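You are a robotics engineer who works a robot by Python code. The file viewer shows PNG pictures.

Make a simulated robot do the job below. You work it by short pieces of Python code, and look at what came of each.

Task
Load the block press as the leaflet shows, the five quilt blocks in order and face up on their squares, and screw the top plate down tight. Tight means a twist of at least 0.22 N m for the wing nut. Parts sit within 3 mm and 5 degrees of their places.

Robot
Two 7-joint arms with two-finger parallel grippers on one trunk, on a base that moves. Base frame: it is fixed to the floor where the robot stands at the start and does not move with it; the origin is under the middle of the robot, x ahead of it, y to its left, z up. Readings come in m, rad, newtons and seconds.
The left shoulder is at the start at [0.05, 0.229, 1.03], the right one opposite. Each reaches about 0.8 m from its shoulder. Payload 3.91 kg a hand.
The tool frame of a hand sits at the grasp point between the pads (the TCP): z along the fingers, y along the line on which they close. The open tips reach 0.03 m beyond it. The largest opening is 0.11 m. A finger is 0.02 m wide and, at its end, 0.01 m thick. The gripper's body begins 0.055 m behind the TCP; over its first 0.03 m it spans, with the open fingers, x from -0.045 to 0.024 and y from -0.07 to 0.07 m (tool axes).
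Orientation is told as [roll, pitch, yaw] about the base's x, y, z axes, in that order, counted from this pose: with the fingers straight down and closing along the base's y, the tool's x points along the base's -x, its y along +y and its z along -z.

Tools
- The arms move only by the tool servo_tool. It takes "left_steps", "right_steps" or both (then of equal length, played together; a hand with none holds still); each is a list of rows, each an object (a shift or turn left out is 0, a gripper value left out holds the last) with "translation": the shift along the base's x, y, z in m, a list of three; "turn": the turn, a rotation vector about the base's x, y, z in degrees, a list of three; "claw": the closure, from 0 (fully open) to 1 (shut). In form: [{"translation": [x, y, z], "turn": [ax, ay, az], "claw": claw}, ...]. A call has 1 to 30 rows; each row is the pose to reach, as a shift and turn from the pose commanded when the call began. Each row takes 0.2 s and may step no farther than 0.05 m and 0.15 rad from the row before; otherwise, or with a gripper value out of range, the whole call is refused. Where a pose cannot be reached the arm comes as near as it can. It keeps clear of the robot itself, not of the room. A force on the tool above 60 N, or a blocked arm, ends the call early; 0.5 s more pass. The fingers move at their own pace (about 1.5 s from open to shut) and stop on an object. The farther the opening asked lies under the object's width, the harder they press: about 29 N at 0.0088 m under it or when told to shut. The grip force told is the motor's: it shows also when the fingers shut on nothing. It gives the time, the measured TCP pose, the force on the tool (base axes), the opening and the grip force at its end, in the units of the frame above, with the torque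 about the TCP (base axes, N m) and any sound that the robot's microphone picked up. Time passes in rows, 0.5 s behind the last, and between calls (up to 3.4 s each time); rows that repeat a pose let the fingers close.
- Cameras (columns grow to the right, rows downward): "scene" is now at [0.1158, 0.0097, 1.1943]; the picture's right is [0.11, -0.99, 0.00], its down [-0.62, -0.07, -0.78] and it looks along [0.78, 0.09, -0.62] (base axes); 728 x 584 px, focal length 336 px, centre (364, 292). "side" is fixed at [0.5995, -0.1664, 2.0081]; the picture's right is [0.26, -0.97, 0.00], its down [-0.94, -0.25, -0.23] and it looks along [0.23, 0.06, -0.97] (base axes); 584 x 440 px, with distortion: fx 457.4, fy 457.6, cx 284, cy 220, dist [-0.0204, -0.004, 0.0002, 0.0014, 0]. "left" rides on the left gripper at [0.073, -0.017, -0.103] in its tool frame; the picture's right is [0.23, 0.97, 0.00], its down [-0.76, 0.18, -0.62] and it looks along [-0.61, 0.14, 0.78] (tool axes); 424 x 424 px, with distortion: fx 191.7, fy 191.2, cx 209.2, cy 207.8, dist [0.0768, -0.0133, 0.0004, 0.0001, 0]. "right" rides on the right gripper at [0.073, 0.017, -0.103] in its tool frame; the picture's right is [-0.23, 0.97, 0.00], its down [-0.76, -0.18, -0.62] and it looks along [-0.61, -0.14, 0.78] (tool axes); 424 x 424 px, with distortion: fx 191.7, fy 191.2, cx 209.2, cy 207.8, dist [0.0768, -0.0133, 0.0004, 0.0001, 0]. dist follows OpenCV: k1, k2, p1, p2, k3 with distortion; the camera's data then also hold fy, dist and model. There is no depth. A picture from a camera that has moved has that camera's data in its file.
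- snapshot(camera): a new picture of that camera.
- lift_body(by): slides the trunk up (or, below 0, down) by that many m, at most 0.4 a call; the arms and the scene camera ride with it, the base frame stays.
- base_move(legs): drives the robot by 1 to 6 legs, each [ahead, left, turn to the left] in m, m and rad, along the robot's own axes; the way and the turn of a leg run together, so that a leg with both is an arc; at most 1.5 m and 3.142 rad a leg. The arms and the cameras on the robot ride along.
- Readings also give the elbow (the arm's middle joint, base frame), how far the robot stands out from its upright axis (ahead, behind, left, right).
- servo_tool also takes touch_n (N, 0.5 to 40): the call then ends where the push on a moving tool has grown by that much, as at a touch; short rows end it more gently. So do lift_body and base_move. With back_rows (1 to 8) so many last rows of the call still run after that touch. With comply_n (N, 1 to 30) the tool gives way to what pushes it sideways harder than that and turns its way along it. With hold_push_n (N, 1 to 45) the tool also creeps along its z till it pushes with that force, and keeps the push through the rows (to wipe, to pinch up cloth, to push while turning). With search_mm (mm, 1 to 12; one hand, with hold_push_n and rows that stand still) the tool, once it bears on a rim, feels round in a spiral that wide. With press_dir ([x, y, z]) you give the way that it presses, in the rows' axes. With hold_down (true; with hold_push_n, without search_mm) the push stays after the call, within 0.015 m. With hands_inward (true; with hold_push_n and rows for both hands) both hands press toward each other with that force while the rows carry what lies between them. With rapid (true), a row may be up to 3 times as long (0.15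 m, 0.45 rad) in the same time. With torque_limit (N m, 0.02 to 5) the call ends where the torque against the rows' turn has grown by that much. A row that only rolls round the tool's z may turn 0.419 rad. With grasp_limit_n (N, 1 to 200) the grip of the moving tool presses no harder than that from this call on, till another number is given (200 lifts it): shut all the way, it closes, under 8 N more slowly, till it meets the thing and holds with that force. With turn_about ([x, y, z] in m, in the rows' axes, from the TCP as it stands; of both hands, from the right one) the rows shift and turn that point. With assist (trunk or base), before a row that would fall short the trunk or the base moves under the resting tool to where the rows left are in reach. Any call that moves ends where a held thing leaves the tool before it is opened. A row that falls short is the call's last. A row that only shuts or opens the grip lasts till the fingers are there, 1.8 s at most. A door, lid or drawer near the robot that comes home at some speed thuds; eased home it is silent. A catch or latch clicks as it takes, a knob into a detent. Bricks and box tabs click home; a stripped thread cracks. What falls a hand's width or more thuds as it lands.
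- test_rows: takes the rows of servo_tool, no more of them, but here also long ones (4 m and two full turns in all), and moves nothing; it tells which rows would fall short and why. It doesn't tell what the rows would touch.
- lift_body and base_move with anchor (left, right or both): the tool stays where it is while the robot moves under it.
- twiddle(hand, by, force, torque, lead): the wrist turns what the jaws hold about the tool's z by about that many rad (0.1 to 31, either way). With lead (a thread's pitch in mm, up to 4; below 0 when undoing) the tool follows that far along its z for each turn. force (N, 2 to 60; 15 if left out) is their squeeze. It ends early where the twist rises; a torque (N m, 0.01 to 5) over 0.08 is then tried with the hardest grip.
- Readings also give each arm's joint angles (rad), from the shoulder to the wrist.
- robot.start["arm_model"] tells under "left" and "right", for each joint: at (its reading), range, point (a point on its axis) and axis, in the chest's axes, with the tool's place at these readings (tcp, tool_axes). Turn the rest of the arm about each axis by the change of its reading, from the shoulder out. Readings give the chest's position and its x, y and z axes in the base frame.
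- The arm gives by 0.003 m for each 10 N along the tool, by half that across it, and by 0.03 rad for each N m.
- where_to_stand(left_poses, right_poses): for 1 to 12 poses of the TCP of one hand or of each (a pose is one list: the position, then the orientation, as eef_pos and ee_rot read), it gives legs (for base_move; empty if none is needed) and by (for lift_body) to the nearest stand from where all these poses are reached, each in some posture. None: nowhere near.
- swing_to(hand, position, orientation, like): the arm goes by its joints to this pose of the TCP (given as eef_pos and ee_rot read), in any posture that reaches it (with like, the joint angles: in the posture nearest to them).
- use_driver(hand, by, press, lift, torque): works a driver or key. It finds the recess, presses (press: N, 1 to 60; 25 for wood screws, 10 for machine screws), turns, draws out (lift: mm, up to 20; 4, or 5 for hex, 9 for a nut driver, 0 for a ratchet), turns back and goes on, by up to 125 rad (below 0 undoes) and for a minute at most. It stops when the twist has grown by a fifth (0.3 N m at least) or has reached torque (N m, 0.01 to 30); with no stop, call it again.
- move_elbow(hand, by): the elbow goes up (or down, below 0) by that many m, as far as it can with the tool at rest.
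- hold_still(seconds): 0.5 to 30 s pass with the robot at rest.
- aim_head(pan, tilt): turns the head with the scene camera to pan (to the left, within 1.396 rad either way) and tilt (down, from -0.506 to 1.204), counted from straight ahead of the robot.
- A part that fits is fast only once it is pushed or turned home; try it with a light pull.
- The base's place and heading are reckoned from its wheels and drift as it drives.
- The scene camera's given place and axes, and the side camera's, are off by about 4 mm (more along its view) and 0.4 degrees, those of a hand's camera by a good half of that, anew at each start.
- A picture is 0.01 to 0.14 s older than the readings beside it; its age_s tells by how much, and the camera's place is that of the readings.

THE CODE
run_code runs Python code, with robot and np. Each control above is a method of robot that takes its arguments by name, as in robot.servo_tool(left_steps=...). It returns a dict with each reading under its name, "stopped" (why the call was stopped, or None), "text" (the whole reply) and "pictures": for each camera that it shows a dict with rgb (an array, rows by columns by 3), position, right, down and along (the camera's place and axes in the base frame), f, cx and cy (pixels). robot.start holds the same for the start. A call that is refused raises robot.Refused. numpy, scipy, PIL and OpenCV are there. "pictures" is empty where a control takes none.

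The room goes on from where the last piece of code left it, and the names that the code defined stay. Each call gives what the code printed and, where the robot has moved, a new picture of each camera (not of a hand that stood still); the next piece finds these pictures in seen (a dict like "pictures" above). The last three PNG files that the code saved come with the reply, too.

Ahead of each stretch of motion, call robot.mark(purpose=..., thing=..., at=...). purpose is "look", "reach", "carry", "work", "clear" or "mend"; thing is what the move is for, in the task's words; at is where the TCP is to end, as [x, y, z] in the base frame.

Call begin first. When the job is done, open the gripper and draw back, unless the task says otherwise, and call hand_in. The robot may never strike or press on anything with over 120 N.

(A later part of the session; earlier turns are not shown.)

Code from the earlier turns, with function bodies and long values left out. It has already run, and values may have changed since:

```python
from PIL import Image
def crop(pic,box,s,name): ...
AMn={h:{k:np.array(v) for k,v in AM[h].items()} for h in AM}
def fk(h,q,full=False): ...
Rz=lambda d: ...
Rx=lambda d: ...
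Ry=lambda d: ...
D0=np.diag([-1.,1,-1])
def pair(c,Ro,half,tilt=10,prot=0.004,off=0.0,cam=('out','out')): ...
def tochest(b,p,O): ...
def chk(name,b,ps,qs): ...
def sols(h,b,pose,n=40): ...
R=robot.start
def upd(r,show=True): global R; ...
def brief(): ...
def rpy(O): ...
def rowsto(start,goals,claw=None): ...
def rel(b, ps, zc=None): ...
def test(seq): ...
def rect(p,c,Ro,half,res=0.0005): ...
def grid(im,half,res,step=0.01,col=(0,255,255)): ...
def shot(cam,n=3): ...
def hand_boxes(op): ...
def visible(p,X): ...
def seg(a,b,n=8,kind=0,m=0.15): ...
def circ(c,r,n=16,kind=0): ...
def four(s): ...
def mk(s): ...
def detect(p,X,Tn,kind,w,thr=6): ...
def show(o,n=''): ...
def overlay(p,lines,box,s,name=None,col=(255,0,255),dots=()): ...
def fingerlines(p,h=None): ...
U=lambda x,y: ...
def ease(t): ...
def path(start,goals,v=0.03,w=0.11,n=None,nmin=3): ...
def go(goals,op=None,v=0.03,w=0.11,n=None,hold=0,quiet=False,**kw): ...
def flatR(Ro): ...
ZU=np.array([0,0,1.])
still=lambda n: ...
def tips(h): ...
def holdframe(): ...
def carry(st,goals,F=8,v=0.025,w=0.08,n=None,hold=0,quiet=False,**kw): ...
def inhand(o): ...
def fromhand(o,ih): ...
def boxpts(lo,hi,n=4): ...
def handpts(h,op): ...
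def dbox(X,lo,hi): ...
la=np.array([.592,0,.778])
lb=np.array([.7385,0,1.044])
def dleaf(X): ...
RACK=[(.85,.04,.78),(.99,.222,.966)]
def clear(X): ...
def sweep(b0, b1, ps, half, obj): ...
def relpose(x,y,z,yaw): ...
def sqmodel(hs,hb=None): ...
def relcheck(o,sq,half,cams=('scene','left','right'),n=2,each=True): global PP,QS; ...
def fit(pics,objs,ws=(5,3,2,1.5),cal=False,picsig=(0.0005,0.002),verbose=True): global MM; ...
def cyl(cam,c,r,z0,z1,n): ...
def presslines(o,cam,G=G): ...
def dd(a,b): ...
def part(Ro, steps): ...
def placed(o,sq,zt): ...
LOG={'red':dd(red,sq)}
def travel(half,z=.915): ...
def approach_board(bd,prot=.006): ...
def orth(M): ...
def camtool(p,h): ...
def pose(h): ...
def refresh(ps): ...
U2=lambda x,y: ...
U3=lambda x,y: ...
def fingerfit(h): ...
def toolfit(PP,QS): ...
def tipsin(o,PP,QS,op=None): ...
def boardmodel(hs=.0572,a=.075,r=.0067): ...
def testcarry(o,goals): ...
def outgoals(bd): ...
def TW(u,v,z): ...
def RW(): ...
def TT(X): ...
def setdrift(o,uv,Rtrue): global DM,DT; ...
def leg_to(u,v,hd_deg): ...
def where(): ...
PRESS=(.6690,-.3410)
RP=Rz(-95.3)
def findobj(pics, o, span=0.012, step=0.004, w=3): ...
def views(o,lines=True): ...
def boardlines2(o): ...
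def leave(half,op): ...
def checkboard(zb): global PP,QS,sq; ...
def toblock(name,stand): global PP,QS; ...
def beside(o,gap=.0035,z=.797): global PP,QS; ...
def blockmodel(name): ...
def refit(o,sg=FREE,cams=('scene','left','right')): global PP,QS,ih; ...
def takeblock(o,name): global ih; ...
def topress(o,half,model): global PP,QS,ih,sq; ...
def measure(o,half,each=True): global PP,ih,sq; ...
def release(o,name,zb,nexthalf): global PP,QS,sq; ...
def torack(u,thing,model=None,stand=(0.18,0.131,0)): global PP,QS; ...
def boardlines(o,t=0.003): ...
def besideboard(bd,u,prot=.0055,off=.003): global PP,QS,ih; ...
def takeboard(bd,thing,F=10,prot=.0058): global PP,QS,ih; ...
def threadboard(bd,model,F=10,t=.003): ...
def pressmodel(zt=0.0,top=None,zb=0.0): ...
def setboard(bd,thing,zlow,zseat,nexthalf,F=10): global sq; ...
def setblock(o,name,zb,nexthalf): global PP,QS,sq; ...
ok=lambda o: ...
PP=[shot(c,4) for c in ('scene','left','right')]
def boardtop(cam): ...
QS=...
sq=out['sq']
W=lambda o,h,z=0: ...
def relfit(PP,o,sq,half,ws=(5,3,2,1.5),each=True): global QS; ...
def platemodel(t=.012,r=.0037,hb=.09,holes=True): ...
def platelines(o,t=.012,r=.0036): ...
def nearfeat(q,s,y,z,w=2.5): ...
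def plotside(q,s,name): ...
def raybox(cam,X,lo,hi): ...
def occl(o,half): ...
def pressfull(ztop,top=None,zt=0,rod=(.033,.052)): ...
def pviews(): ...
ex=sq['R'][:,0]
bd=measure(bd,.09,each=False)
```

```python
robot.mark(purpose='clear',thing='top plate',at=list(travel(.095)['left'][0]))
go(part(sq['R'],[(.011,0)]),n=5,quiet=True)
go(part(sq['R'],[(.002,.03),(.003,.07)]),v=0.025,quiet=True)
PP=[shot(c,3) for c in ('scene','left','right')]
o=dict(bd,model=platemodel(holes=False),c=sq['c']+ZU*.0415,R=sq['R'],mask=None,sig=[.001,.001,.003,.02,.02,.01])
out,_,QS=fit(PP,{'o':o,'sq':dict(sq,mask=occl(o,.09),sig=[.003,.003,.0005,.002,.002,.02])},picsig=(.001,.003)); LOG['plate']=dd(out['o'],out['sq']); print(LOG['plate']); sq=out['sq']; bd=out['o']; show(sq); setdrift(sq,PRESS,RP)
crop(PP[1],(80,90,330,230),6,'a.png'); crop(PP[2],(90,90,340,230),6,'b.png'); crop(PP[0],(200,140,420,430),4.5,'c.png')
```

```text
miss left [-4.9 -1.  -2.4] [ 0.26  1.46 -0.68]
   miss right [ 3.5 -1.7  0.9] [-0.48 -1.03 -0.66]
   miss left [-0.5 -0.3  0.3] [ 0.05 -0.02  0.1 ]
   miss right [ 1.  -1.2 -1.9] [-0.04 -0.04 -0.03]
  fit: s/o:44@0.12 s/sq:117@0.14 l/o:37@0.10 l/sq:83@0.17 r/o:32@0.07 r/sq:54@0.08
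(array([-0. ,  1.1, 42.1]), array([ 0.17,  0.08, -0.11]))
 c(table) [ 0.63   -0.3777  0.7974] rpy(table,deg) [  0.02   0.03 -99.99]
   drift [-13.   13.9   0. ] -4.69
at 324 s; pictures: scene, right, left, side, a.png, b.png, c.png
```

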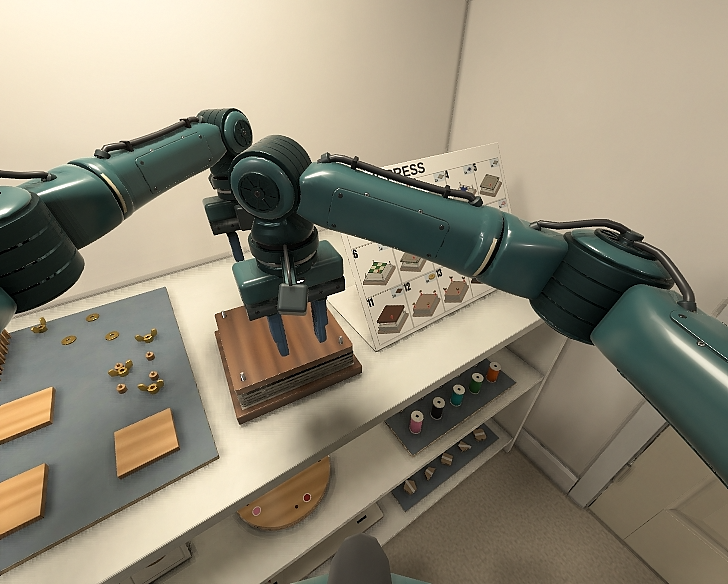

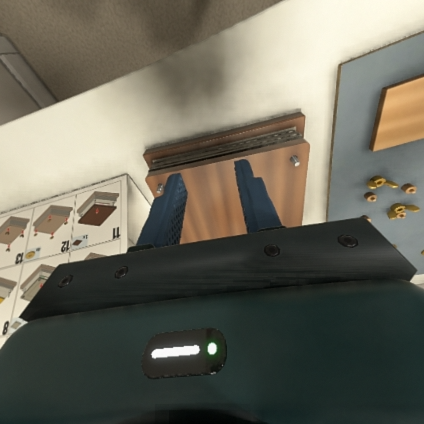

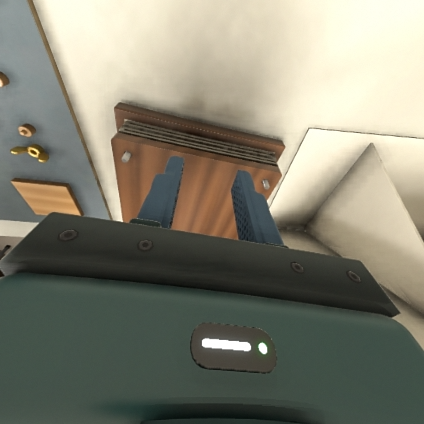

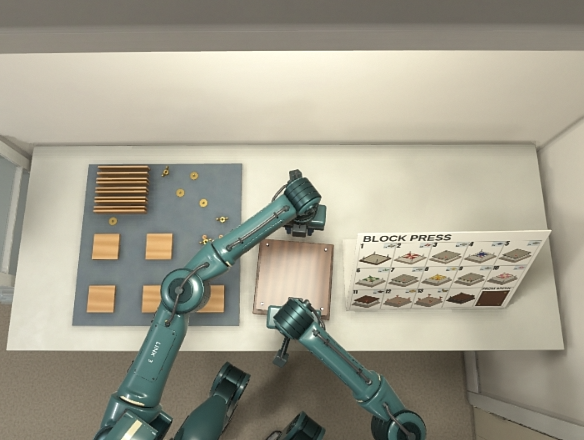

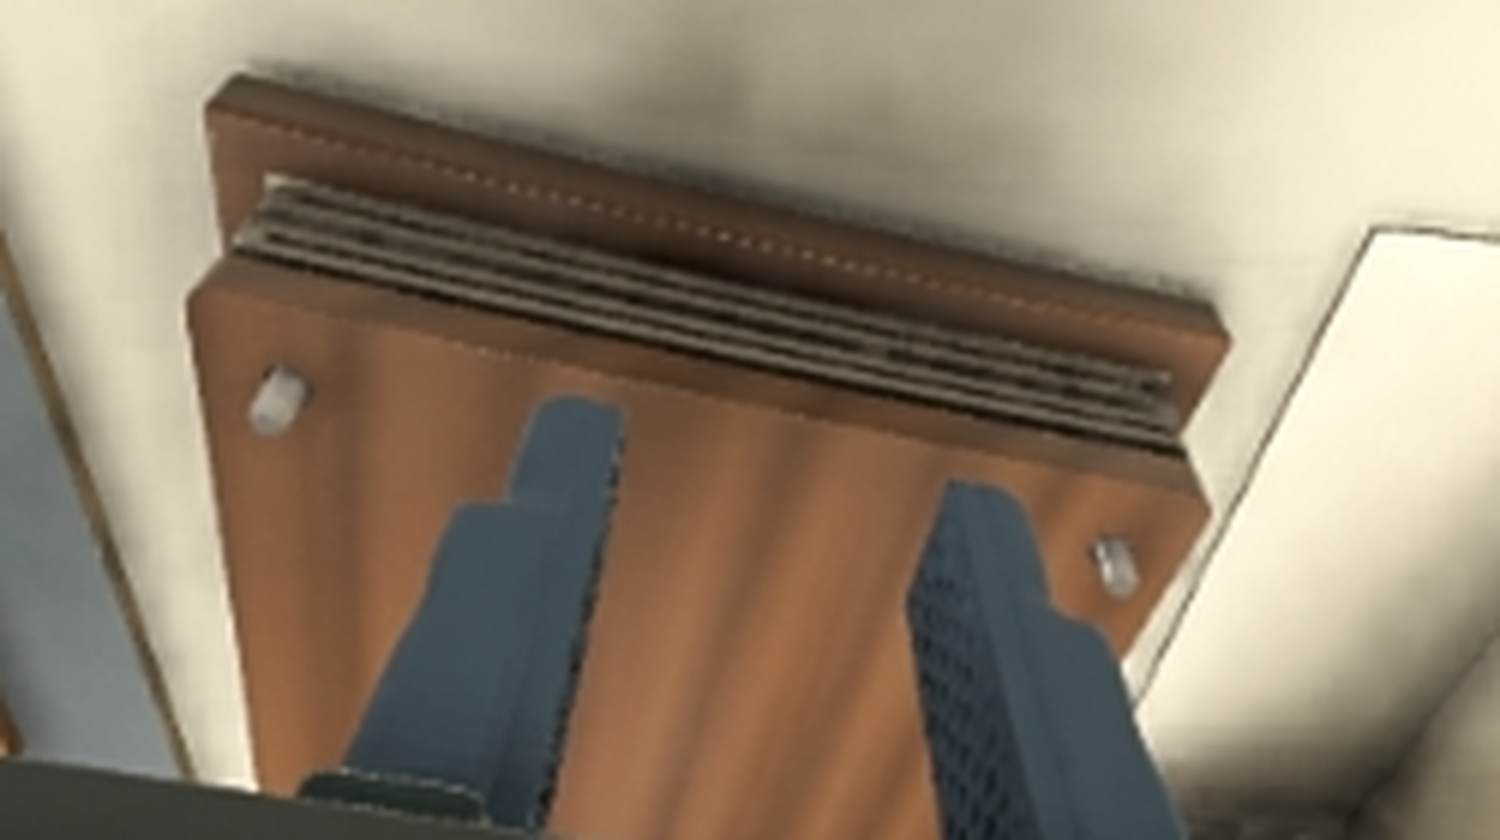

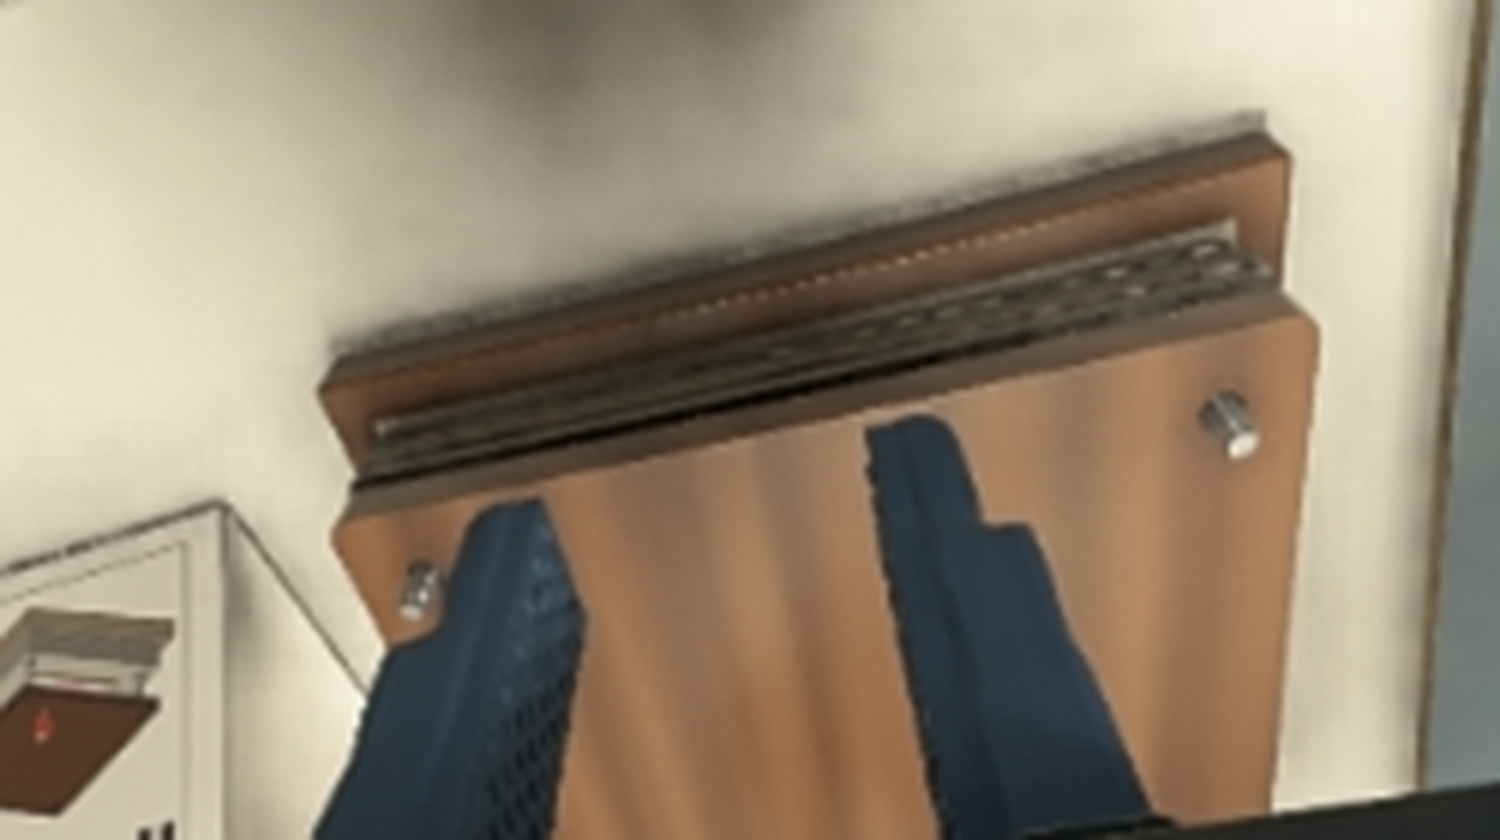

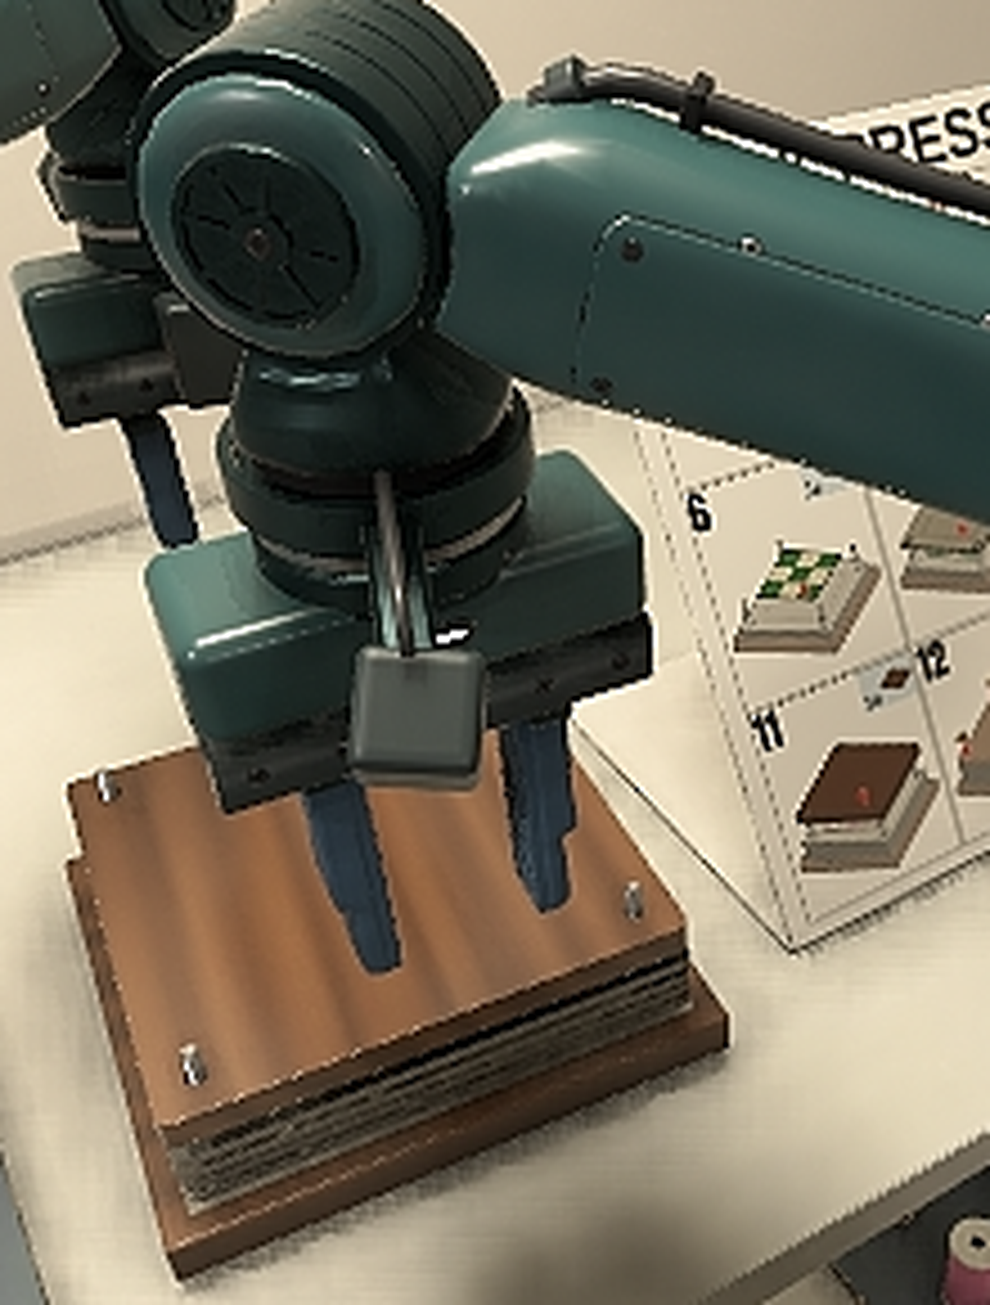

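```python
print(D0, la, lb, RACK)
for h in ('left','right'): print(h,AMn[h]['range'].round(2).tolist())
ps=shot('scene',4); pd=shot('side',4)
crop(ps,(0,0,728,584),1.6,'a.png'); crop(pd,(0,0,584,440),2,'b.png')
```

```text
[[-1.  0.  0.]
 [ 0.  1.  0.]
 [ 0.  0. -1.]] [0.592 0.    0.778] [0.7385 0.     1.044 ] [(0.85, 0.04, 0.78), (0.99, 0.222, 0.966)]
left [[-1.15, 2.97], [-0.4, 2.57], [-2.57, 2.57], [0.03, 2.51], [-2.86, 2.86], [-2.01, 2.01], [-3.0, 3.0]]
right [[-1.15, 2.97], [-0.4, 2.57], [-2.57, 2.57], [0.03, 2.51], [-2.86, 2.86], [-2.01, 2.01], [-3.0, 3.0]]
at 324 s; pictures: a.png, b.png
```

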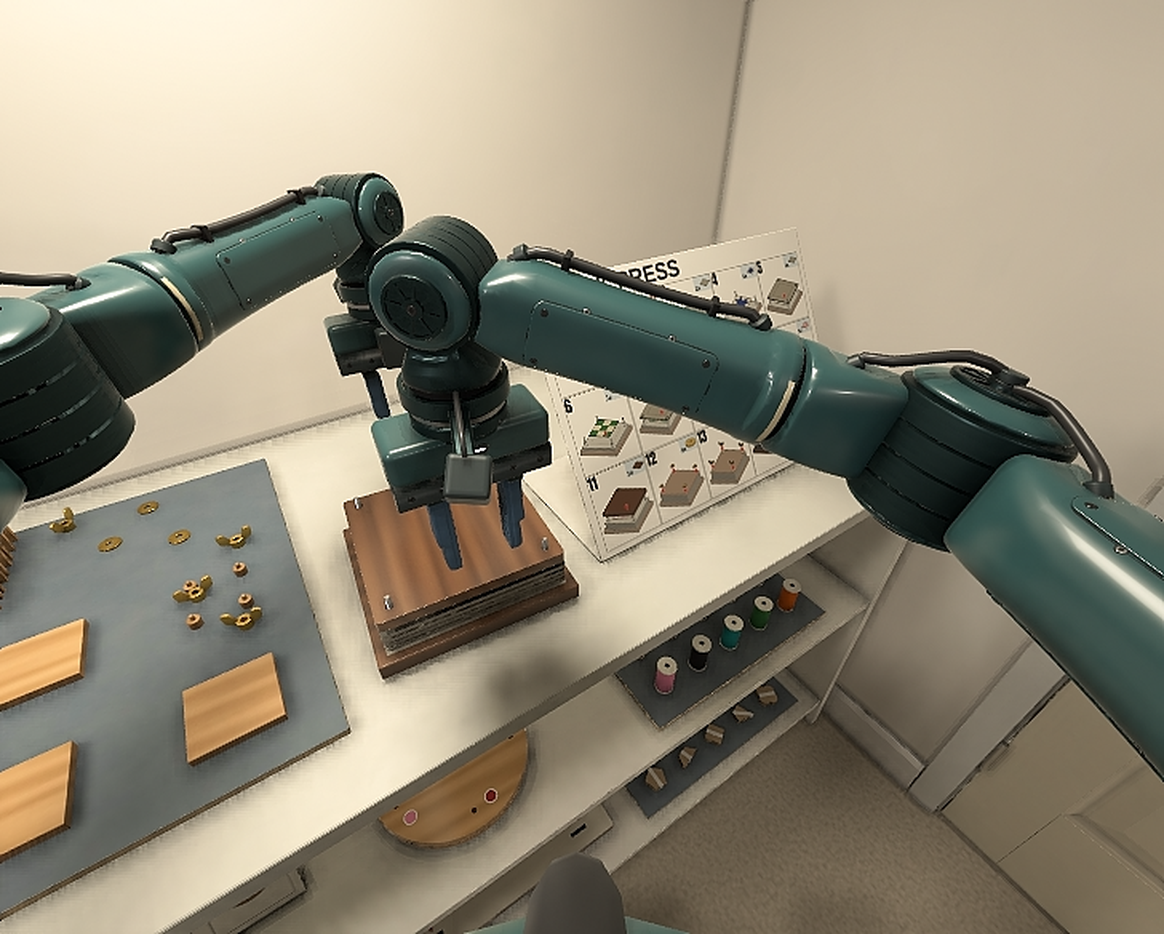

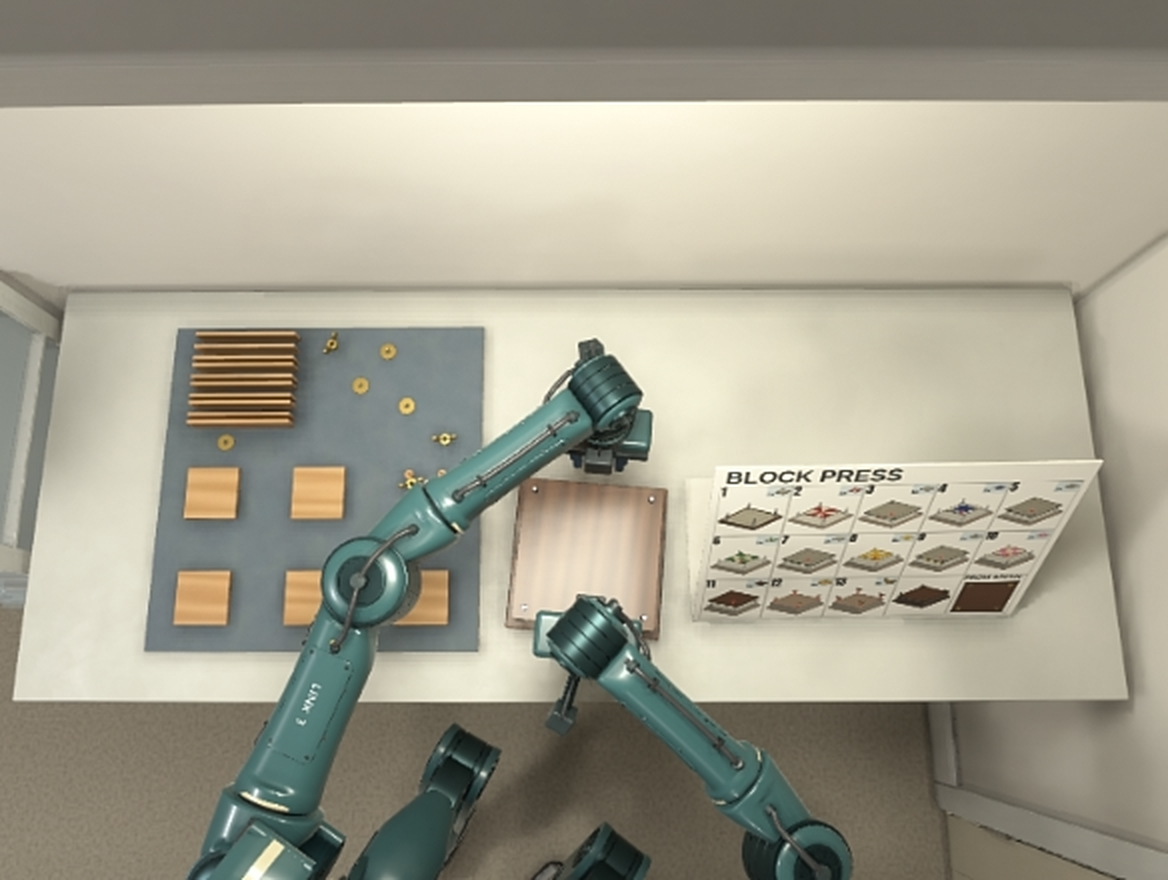

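```python
where()
WASH={'w1':(0.960,-0.062),'w2':(0.910,-0.026),'w3':(0.8805,-0.092),'w4':(0.827,0.156)}
NUT={'n1':(0.970,0.017),'n2':(0.831,-0.147),'n3':(0.769,-0.104),'n4':(0.705,-0.140)}
POST={k:(np.array([*PRESS[:2],0])+RP@np.array([a*.075,b*.075,0]))[:2] for k,(a,b) in dict(fl=(-1,-1),fr=(1,-1),br=(1,1),bl=(-1,1)).items()}
print(POST)
q0={'left':np.array(R['left_joint angles'])}
for b in [(0.17,-0.10,-60,1.065),(0.17,-0.12,-58,1.065)]:
    print(b); q={'left':np.array([1.4,0.8,-1.5,0.8,1.6,-1.6,1.0])}
    for k,(u,v) in WASH.items(): q=chk(k,b,{'left':(np.array([u,v,.818]),Rz(0)@D0)},q)
    for k,(u,v) in NUT.items(): q=chk(k,b,{'left':(np.array([u,v,.818]),Rz(0 if k=='n1' else -90)@D0)},q)
    for k,(u,v) in POST.items():
        for y in (0,-90,-180): q=chk(k+str(y),b,{'left':(np.array([u,v,.88]),Rz(y)@D0)},q)
        q['left'][6]+=np.pi
```

```text
stand (true table frame) [ 0.157  -0.1674] -33.2
{'fl': array([ 0.6012, -0.2594]), 'fr': array([ 0.5874, -0.4088]), 'br': array([ 0.7368, -0.4226]), 'bl': array([ 0.7506, -0.2732])}
(0.17, -0.1, -60, 1.065)
w1        left   err 0.000 0.00 marg 0.55 q [ 1.18  1.4  -1.28  0.87  1.59 -1.45  0.5 ] elbow [0.69 0.06 1.04] reach 0.570
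w2        left   err 0.000 0.00 marg 0.67 q [ 0.93  1.66 -1.2   1.24  1.71 -1.33  0.62] elbow [0.66 0.13 1.08] reach 0.520
w3        left   err 0.000 0.00 marg 0.63 q [ 0.87  1.59 -1.07  1.39  1.62 -1.37  0.84] elbow [0.67 0.11 1.07] reach 0.494
w4        left   err 0.000 0.00 marg 0.43 q [ 1.09  2.14 -1.65  1.49  1.89 -1.12  0.32] elbow [0.56 0.22 1.13] reach 0.475
n1        left   err 0.000 0.00 marg 0.57 q [ 1.01  1.48 -1.16  0.76  1.65 -1.43  0.31] elbow [0.68 0.09 1.05] reach 0.581
n2        left   err 0.000 0.00 marg 0.60 q [ 0.92  1.55 -1.08  1.58  1.56 -1.41 -0.49] elbow [0.67 0.1  1.06] reach 0.457
n3        left   err 0.000 0.00 marg 0.61 q [ 0.73  1.8  -1.07  1.9   1.64 -1.21 -0.39] elbow [0.64 0.15 1.11] reach 0.387
n4        left   err 0.000 0.00 marg 0.40 q [ 0.62  1.76 -0.93  2.11  1.55 -1.23 -0.12] elbow [0.65 0.14 1.11] reach 0.336
fl0       left   err 0.000 0.00 marg 0.31 q [ 1.36  1.28 -1.32  2.21  1.55 -1.65  1.97] elbow [0.7  0.02 1.05] reach 0.310
fl-90     left   err 0.000 0.00 marg 0.31 q [ 1.51  1.28 -1.48  2.21  1.57 -1.6   0.4 ] elbow [0.7  0.02 1.06] reach 0.310
fl-180    left   err 0.000 0.00 marg 0.31 q [ 1.54  1.28 -1.51  2.21  1.58 -1.6  -1.17] elbow [0.7  0.02 1.06] reach 0.310
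fr0       left   err 0.000 0.00 marg 0.47 q [ 1.64  0.79 -1.65  1.73  1.62 -1.53  1.98] elbow [ 0.69 -0.13  1.08] reach 0.427
fr-90     left   err 0.000 0.00 marg 0.47 q [ 1.64  0.79 -1.65  1.73  1.62 -1.53  0.41] elbow [ 0.69 -0.13  1.08] reach 0.427
fr-180    left   err 0.000 0.00 marg 0.47 q [ 1.64  0.79 -1.65  1.73  1.62 -1.53 -1.16] elbow [ 0.69 -0.13  1.08] reach 0.427
br0       left   err 0.000 0.00 marg 0.44 q [ 1.59  0.79 -1.59  1.22  1.59 -1.57  1.48] elbow [ 0.69 -0.13  1.07] reach 0.522
br-90     left   err 0.000 0.00 marg 0.43 q [ 1.59  0.79 -1.59  1.22  1.58 -1.57 -0.1 ] elbow [ 0.69 -0.13  1.07] reach 0.522
br-180    left   err 0.000 0.00 marg 0.43 q [ 1.59  0.79 -1.59  1.22  1.58 -1.57 -1.67] elbow [ 0.69 -0.13  1.07] reach 0.523
bl0       left   err 0.000 0.00 marg 0.41 q [ 1.53  1.28 -1.51  1.7   1.56 -1.6   1.47] elbow [0.7  0.02 1.06] reach 0.433
bl-90     left   err 0.000 0.00 marg 0.41 q [ 1.52  1.28 -1.5   1.7   1.56 -1.6  -0.1 ] elbow [0.7  0.02 1.06] reach 0.433
bl-180    left   err 0.000 0.00 marg 0.41 q [ 1.52  1.28 -1.5   1.7   1.56 -1.6  -1.67] elbow [0.7  0.02 1.06] reach 0.433
(0.17, -0.12, -58, 1.065)
w1        left   err 0.000 0.00 marg 0.55 q [ 1.19  1.38 -1.29  0.85  1.58 -1.46  0.47] elbow [0.69 0.06 1.04] reach 0.572
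w2        left   err 0.000 0.00 marg 0.66 q [ 0.94  1.64 -1.19  1.22  1.7  -1.35  0.59] elbow [0.66 0.12 1.07] reach 0.523
w3        left   err 0.000 0.00 marg 0.62 q [ 0.88  1.58 -1.07  1.38  1.61 -1.38  0.81] elbow [0.66 0.11 1.06] reach 0.496
w4        left   err 0.000 0.00 marg 0.46 q [ 1.1   2.11 -1.64  1.46  1.89 -1.14  0.28] elbow [0.56 0.21 1.13] reach 0.482
n1        left   err 0.000 0.00 marg 0.56 q [ 1.04  1.45 -1.16  0.72  1.62 -1.45  0.27] elbow [0.68 0.08 1.04] reach 0.585
n2        left   err 0.000 0.00 marg 0.60 q [ 0.93  1.54 -1.09  1.59  1.55 -1.41 -0.52] elbow [0.67 0.1  1.06] reach 0.456
n3        left   err 0.000 0.00 marg 0.61 q [ 0.74  1.8  -1.07  1.9   1.63 -1.22 -0.42] elbow [0.64 0.15 1.11] reach 0.388
n4        left   err 0.000 0.00 marg 0.40 q [ 0.63  1.77 -0.94  2.12  1.55 -1.23 -0.15] elbow [0.64 0.14 1.11] reach 0.334
fl0       left   err 0.000 0.00 marg 0.28 q [ 1.35  1.29 -1.31  2.23  1.55 -1.65  1.95] elbow [0.69 0.03 1.05] reach 0.303
fl-90     left   err 0.000 0.00 marg 0.28 q [ 1.5   1.3  -1.47  2.23  1.57 -1.61  0.38] elbow [0.69 0.03 1.06] reach 0.303
fl-180    left   err 0.000 0.00 marg 0.28 q [ 1.53  1.3  -1.51  2.23  1.58 -1.6  -1.19] elbow [0.69 0.03 1.06] reach 0.303
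fr0       left   err 0.000 0.00 marg 0.47 q [ 1.65  0.8  -1.65  1.77  1.62 -1.53  1.98] elbow [ 0.69 -0.13  1.08] reach 0.417
fr-90     left   err 0.000 0.00 marg 0.48 q [ 1.65  0.8  -1.66  1.77  1.62 -1.53  0.41] elbow [ 0.69 -0.13  1.08] reach 0.417
fr-180    left   err 0.000 0.00 marg 0.48 q [ 1.65  0.8  -1.66  1.77  1.62 -1.53 -1.16] elbow [ 0.69 -0.13  1.08] reach 0.417
br0       left   err 0.000 0.00 marg 0.44 q [ 1.6   0.8  -1.6   1.27  1.59 -1.57  1.48] elbow [ 0.69 -0.13  1.07] reach 0.515
br-90     left   err 0.000 0.00 marg 0.44 q [ 1.59  0.8  -1.59  1.27  1.59 -1.57 -0.09] elbow [ 0.69 -0.13  1.07] reach 0.515
br-180    left   err 0.000 0.00 marg 0.44 q [ 1.59  0.8  -1.59  1.27  1.59 -1.57 -1.66] elbow [ 0.69 -0.13  1.07] reach 0.515
bl0       left   err 0.000 0.00 marg 0.41 q [ 1.54  1.28 -1.51  1.72  1.56 -1.6   1.45] elbow [0.69 0.02 1.06] reach 0.428
bl-90     left   err 0.000 0.00 marg 0.41 q [ 1.52  1.28 -1.5   1.72  1.56 -1.6  -0.12] elbow [0.69 0.02 1.06] reach 0.428
bl-180    left   err 0.000 0.00 marg 0.41 q [ 1.52  1.28 -1.5   1.72  1.56 -1.6  -1.69] elbow [0.69 0.02 1.06] reach 0.428
at 324 s; pictures: none, as the robot has not moved
```

```python
pl=shot('left',4); pr=shot('right',4)
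PP0=[ps,pd,pl,pr]
sq['model']=pressfull(.026,None,rod=(.044,.053))
o,_,QS0=fit(PP0,{'sq':sq,'bd':bd})
print(dd(o['sq'],sq),dd(o['bd'],o['sq']))
edge=[[TW(.592,-.489,.778),TW(.7385,-.475,1.044)]]
ims=[overlay(QS0[i],edge,(0,0,424,424),2) for i in (2,3)]
Image.fromarray(np.hstack(ims)).save('a.png')
overlay(QS0[0],edge,(260,120,460,380),4,'b.png')
overlay(QS0[1],edge,(300,200,420,330),8,'c.png')
```

```text
fit: s/sq:118@0.13 s/bd:46@0.22 s/sq:44@0.25 s/bd:18@0.50 l/sq:83@0.16 l/bd:37@0.12 r/sq:33@0.15 r/bd:34@0.07
(array([0.1, 0.3, 0.2]), array([0.03, 0.05, 0.01])) (array([-0.1,  1.1, 42. ]), array([ 0.3 ,  0.01, -0.1 ]))
at 324 s; pictures: a.png, b.png, c.png
```

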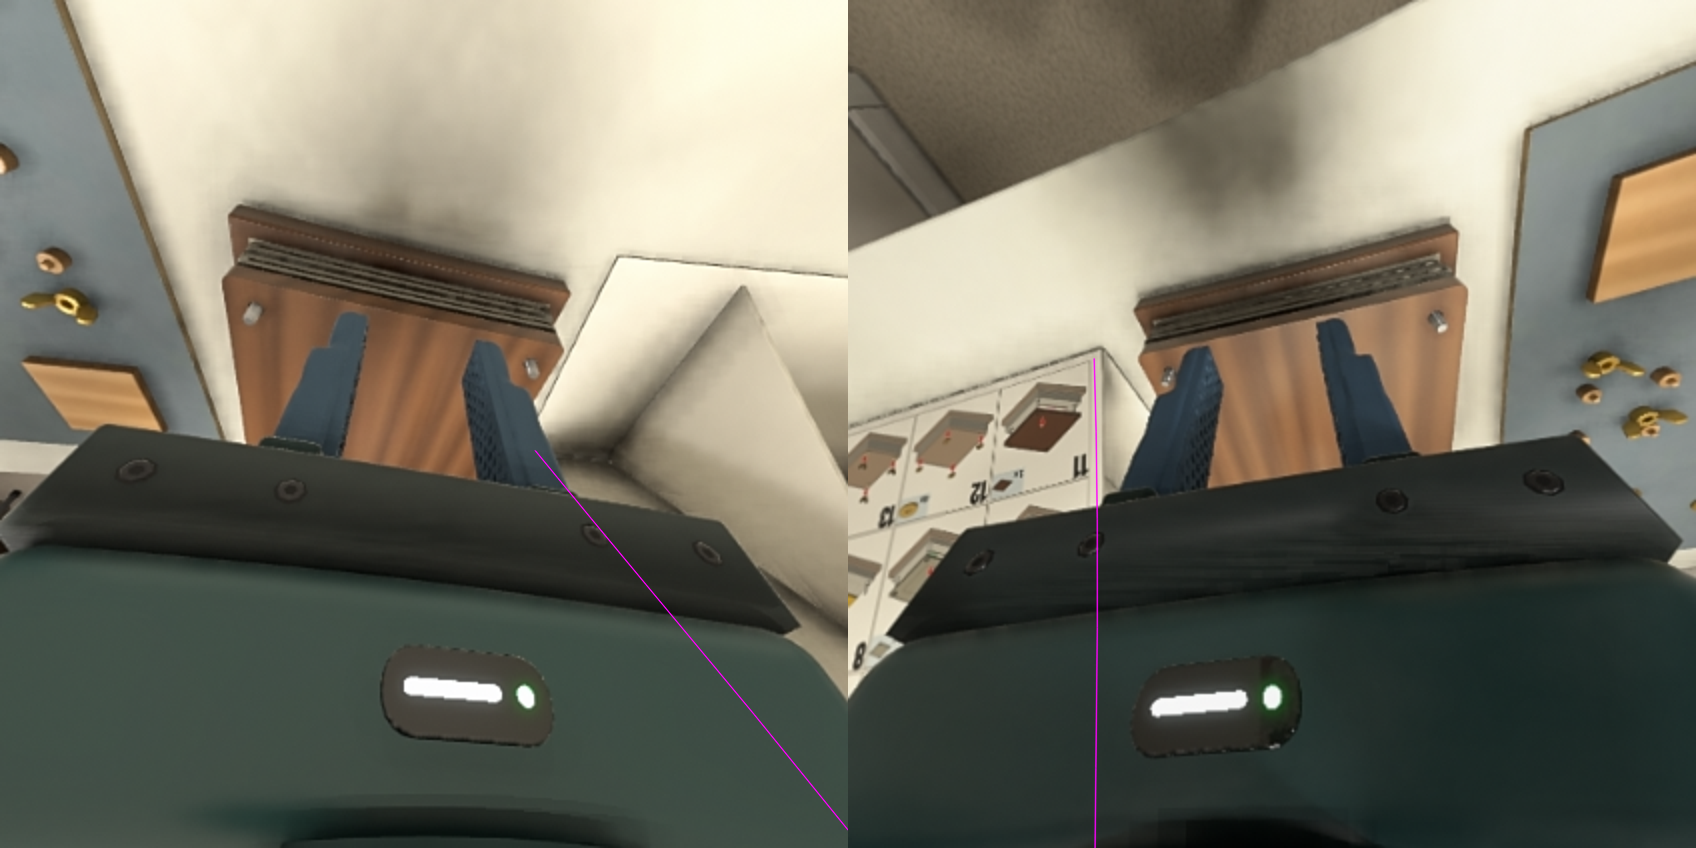

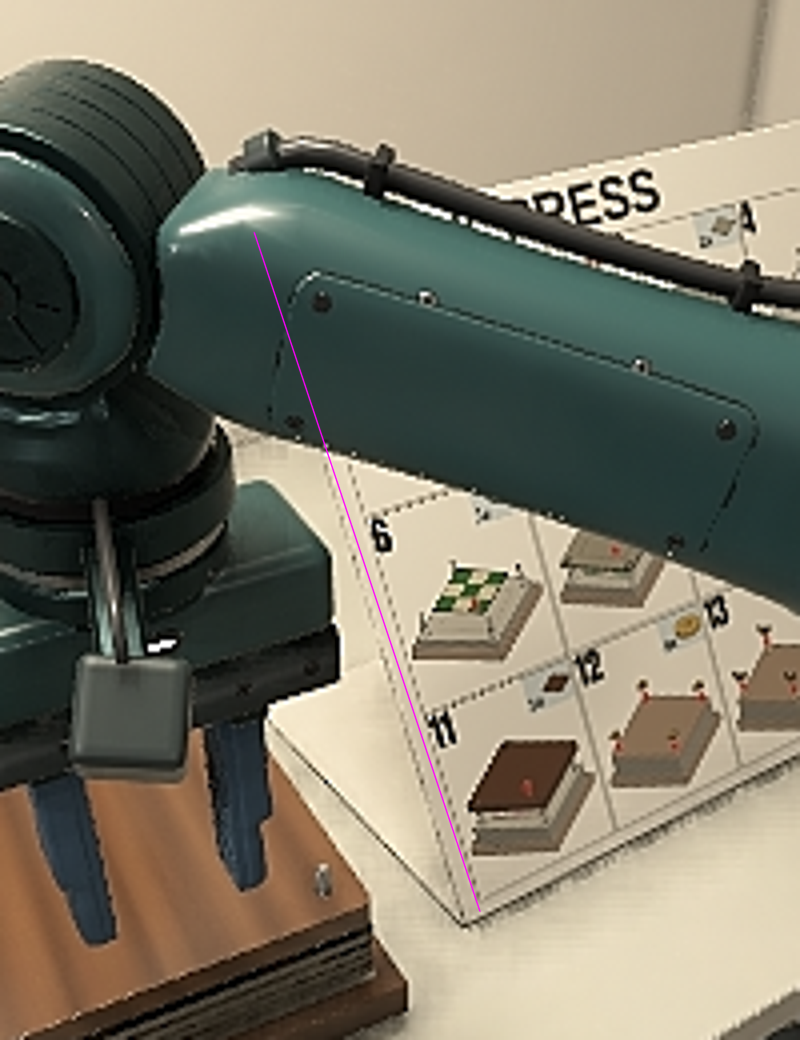

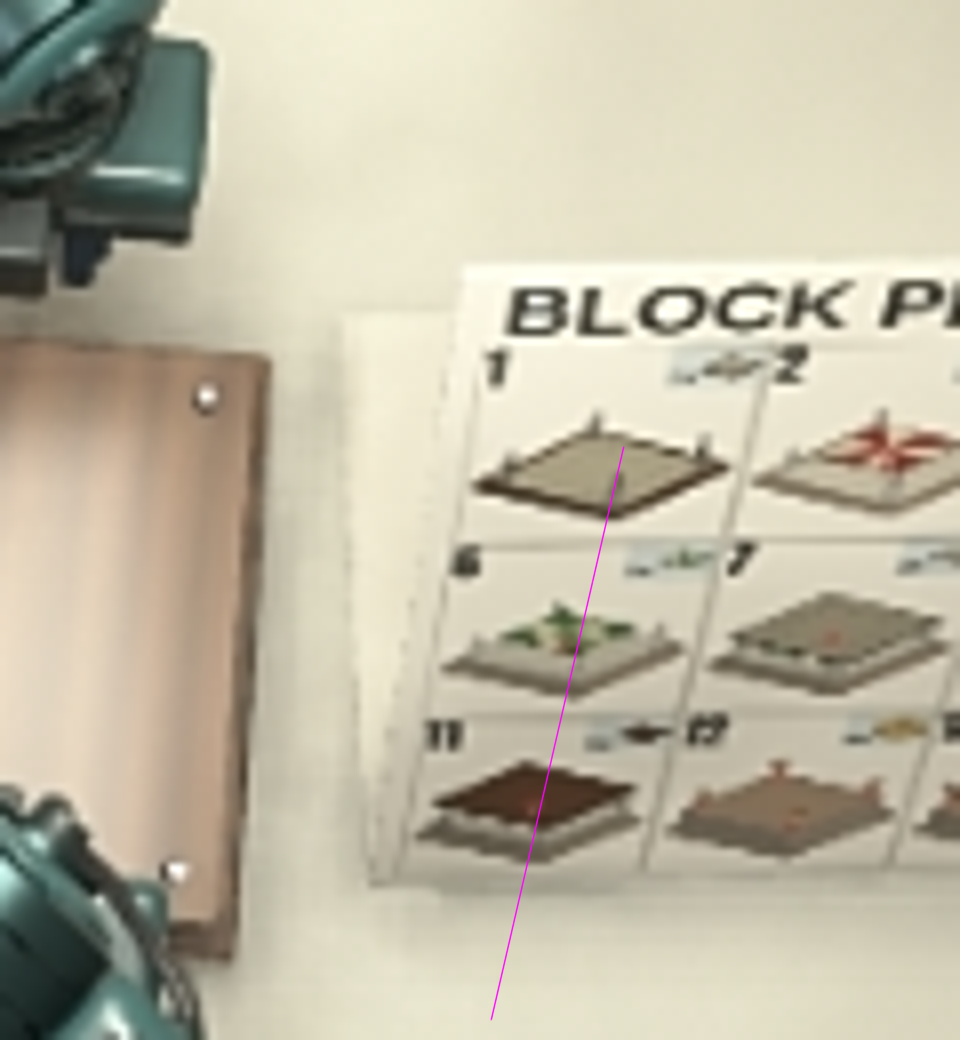

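```python
def HO(yaw): return RW()@Rz(yaw)@D0
print(TT(pose('left')[0]),TT(pose('right')[0]))
pr_,Rr=relpose(.36,-.08,.95,0)
gl=(TW(.875,-.092,.90),HO(-90)); gr=(pr_,pose('right')[1])
test([{'left':gl,'right':gr}])
print(leg_to(.168,-.105,-60))
```

```text
[ 0.7787 -0.354   0.9263] [ 0.5593 -0.3374  0.9328]
every row is in reach
[-0.03814215401359283, 0.051358777269087115, -0.4681294391113]
at 324 s; pictures: scene, side
```

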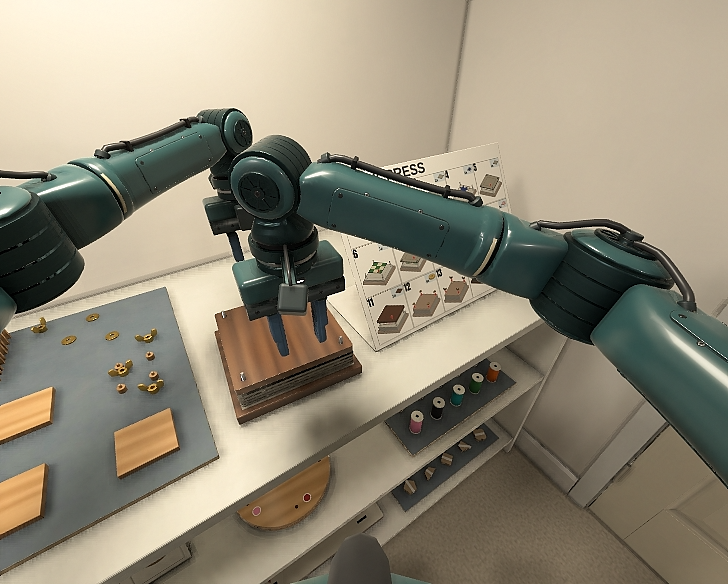

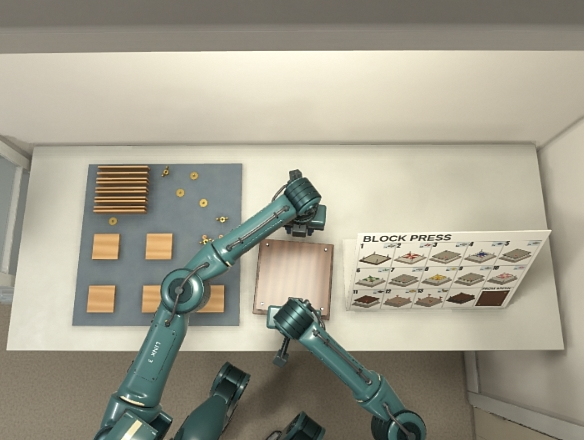

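```python
robot.mark(purpose='reach',thing='first washer',at=[float(x) for x in TW(.8805,-.092,.818)])
mid=(TW(.80,-.24,.925),HO(-145))
go([{'left':gl,'right':gr}],op={'left':.034,'right':.04})
upd(robot.base_move(legs=[leg_to(.168,-.105,-60)],anchor='left'))
where()
```

```text
t 328.2 stopped None base [0.1719, -0.122, -0.396] chest z 1.064
  left [0.8653 0.0838 0.8998] [-0.002 -0.003 -1.386] F [-0.1, -0.2, 0.0] T [-0.02, 0.0, -0.04] op 0.0337 0.0 
      q [1.649, 0.899, -1.618, 0.967, 1.606, -1.609, -0.922] elb [0.5866, 0.2029, 1.0785]
  right [ 0.4742 -0.3336  0.9508] [-0.018 -0.027  0.083] F [0.8, -0.6, -0.7] T [-0.05, -0.02, 0.02] op 0.0401 0.1 
      q [1.648, 0.541, -1.386, 2.059, 1.705, -1.738, 1.052] elb [0.327, -0.593, 1.089]
  extra: []
   miss left [0.6 0.9 0.5] [-0.18  0.13 -0.03]
   miss right [-0.   1.1  0.7] [ 0.04  0.1  -0.1 ]
t 332.4 stopped None base [0.1696, -0.0612, -0.86] chest z 1.0627
  left [0.8625 0.0896 0.9005] [ 0.001 -0.002 -1.383] F [0.1, -0.7, -0.5] T [0.01, 0.01, -0.05] op 0.0337 0.0 
      q [1.616, 1.632, -1.525, 1.428, 1.553, -1.656, -0.73] elb [0.6132, 0.2559, 1.0661]
  right [ 0.3481 -0.3815  0.9514] [-0.017 -0.027 -0.377] F [-0.2, -0.8, 0.3] T [-0.02, -0.01, -0.02] op 0.0401 0.0 
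      q [1.649, 0.541, -1.386, 2.059, 1.705, -1.738, 1.052] elb [0.1037, -0.5487, 1.0852]
  extra: []
stand (true table frame) [ 0.1658 -0.1071] -59.8
at 332 s; pictures: scene, right, left, side
```

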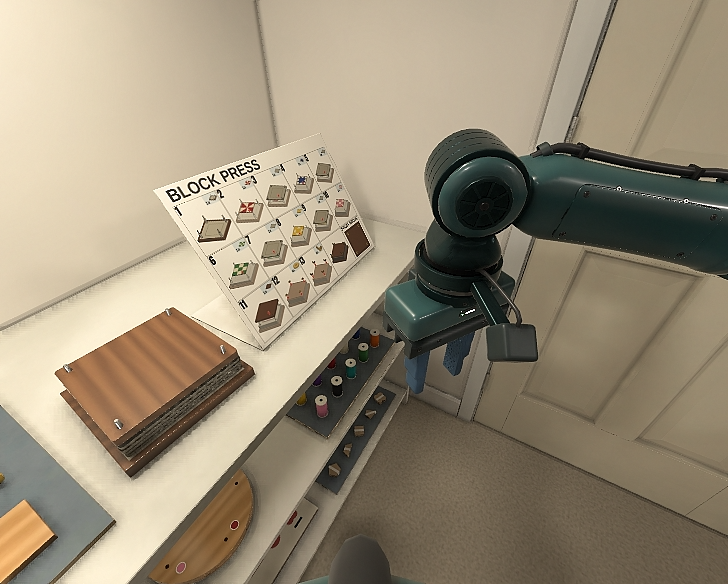

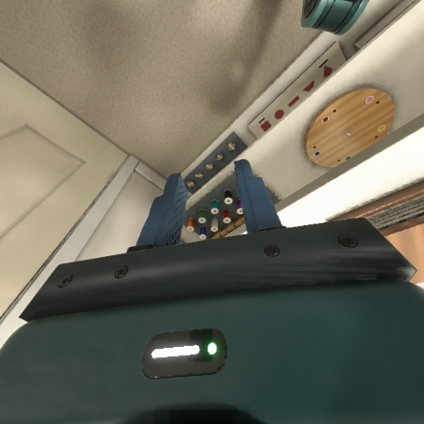

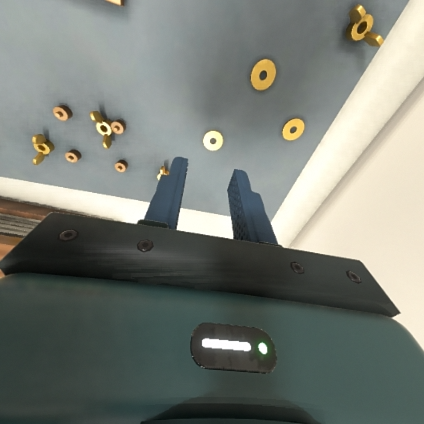

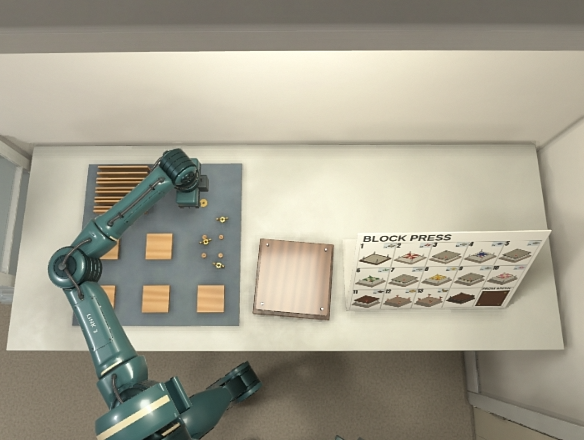

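```python
robot.mark(purpose='look',thing='press posts and washers',at=[float(x) for x in pose('left')[0]])
upd(robot.aim_head(pan=0.62,tilt=0.65),False)
ps=shot('scene',6); pl=shot('left',4); pd=shot('side',6)
# joint model: press + plate
def presstop(cam):
    a=pressfull(.042,None,rod=(.045,.053))(cam); b=platemodel(holes=False)(cam-ZU*.042)
    return np.r_[a[0],b[0]+ZU*.042],np.r_[a[1],b[1]],np.r_[a[2],b[2]]
sq2=dict(sq,model=presstop,sig=np.array([.01,.01,.001,.002,.002,.02]))
sq2=findobj([ps],sq2,.012,.003)
o,_,QS=fit([ps],{'sq':sq2},picsig=(.0002,.0007)); print(dd(o['sq'],sq))
sq=o['sq']; setdrift(sq,PRESS,RP); where()
L=[]
for sx in (1,-1):
    for sy in (1,-1): L.append([sq['c']+sq['R']@[sx*.075+.003*np.cos(t),sy*.075+.003*np.sin(t),.055] for t in np.linspace(0,2*np.pi,13)])
overlay(QS[0],L+[[TW(.592,-.489,.778),TW(.7385,-.475,1.044)]],(230,160,520,450),3.5,'a.png')
crop(pl,(130,40,340,250),4,'b.png')
```

```text
coarse [(157, -3, 3), (147, -6, 3), (143, -3, 6)]
  fit: s/sq:163@0.15
(array([-3.9,  1.3,  0.8]), array([ 0.13, -0.02,  0.44]))
   drift [-13.6  12.4   0. ] -4.25
stand (true table frame) [ 0.1658 -0.107 ] -60.2
at 334 s; pictures: scene, side, a.png, b.png
```

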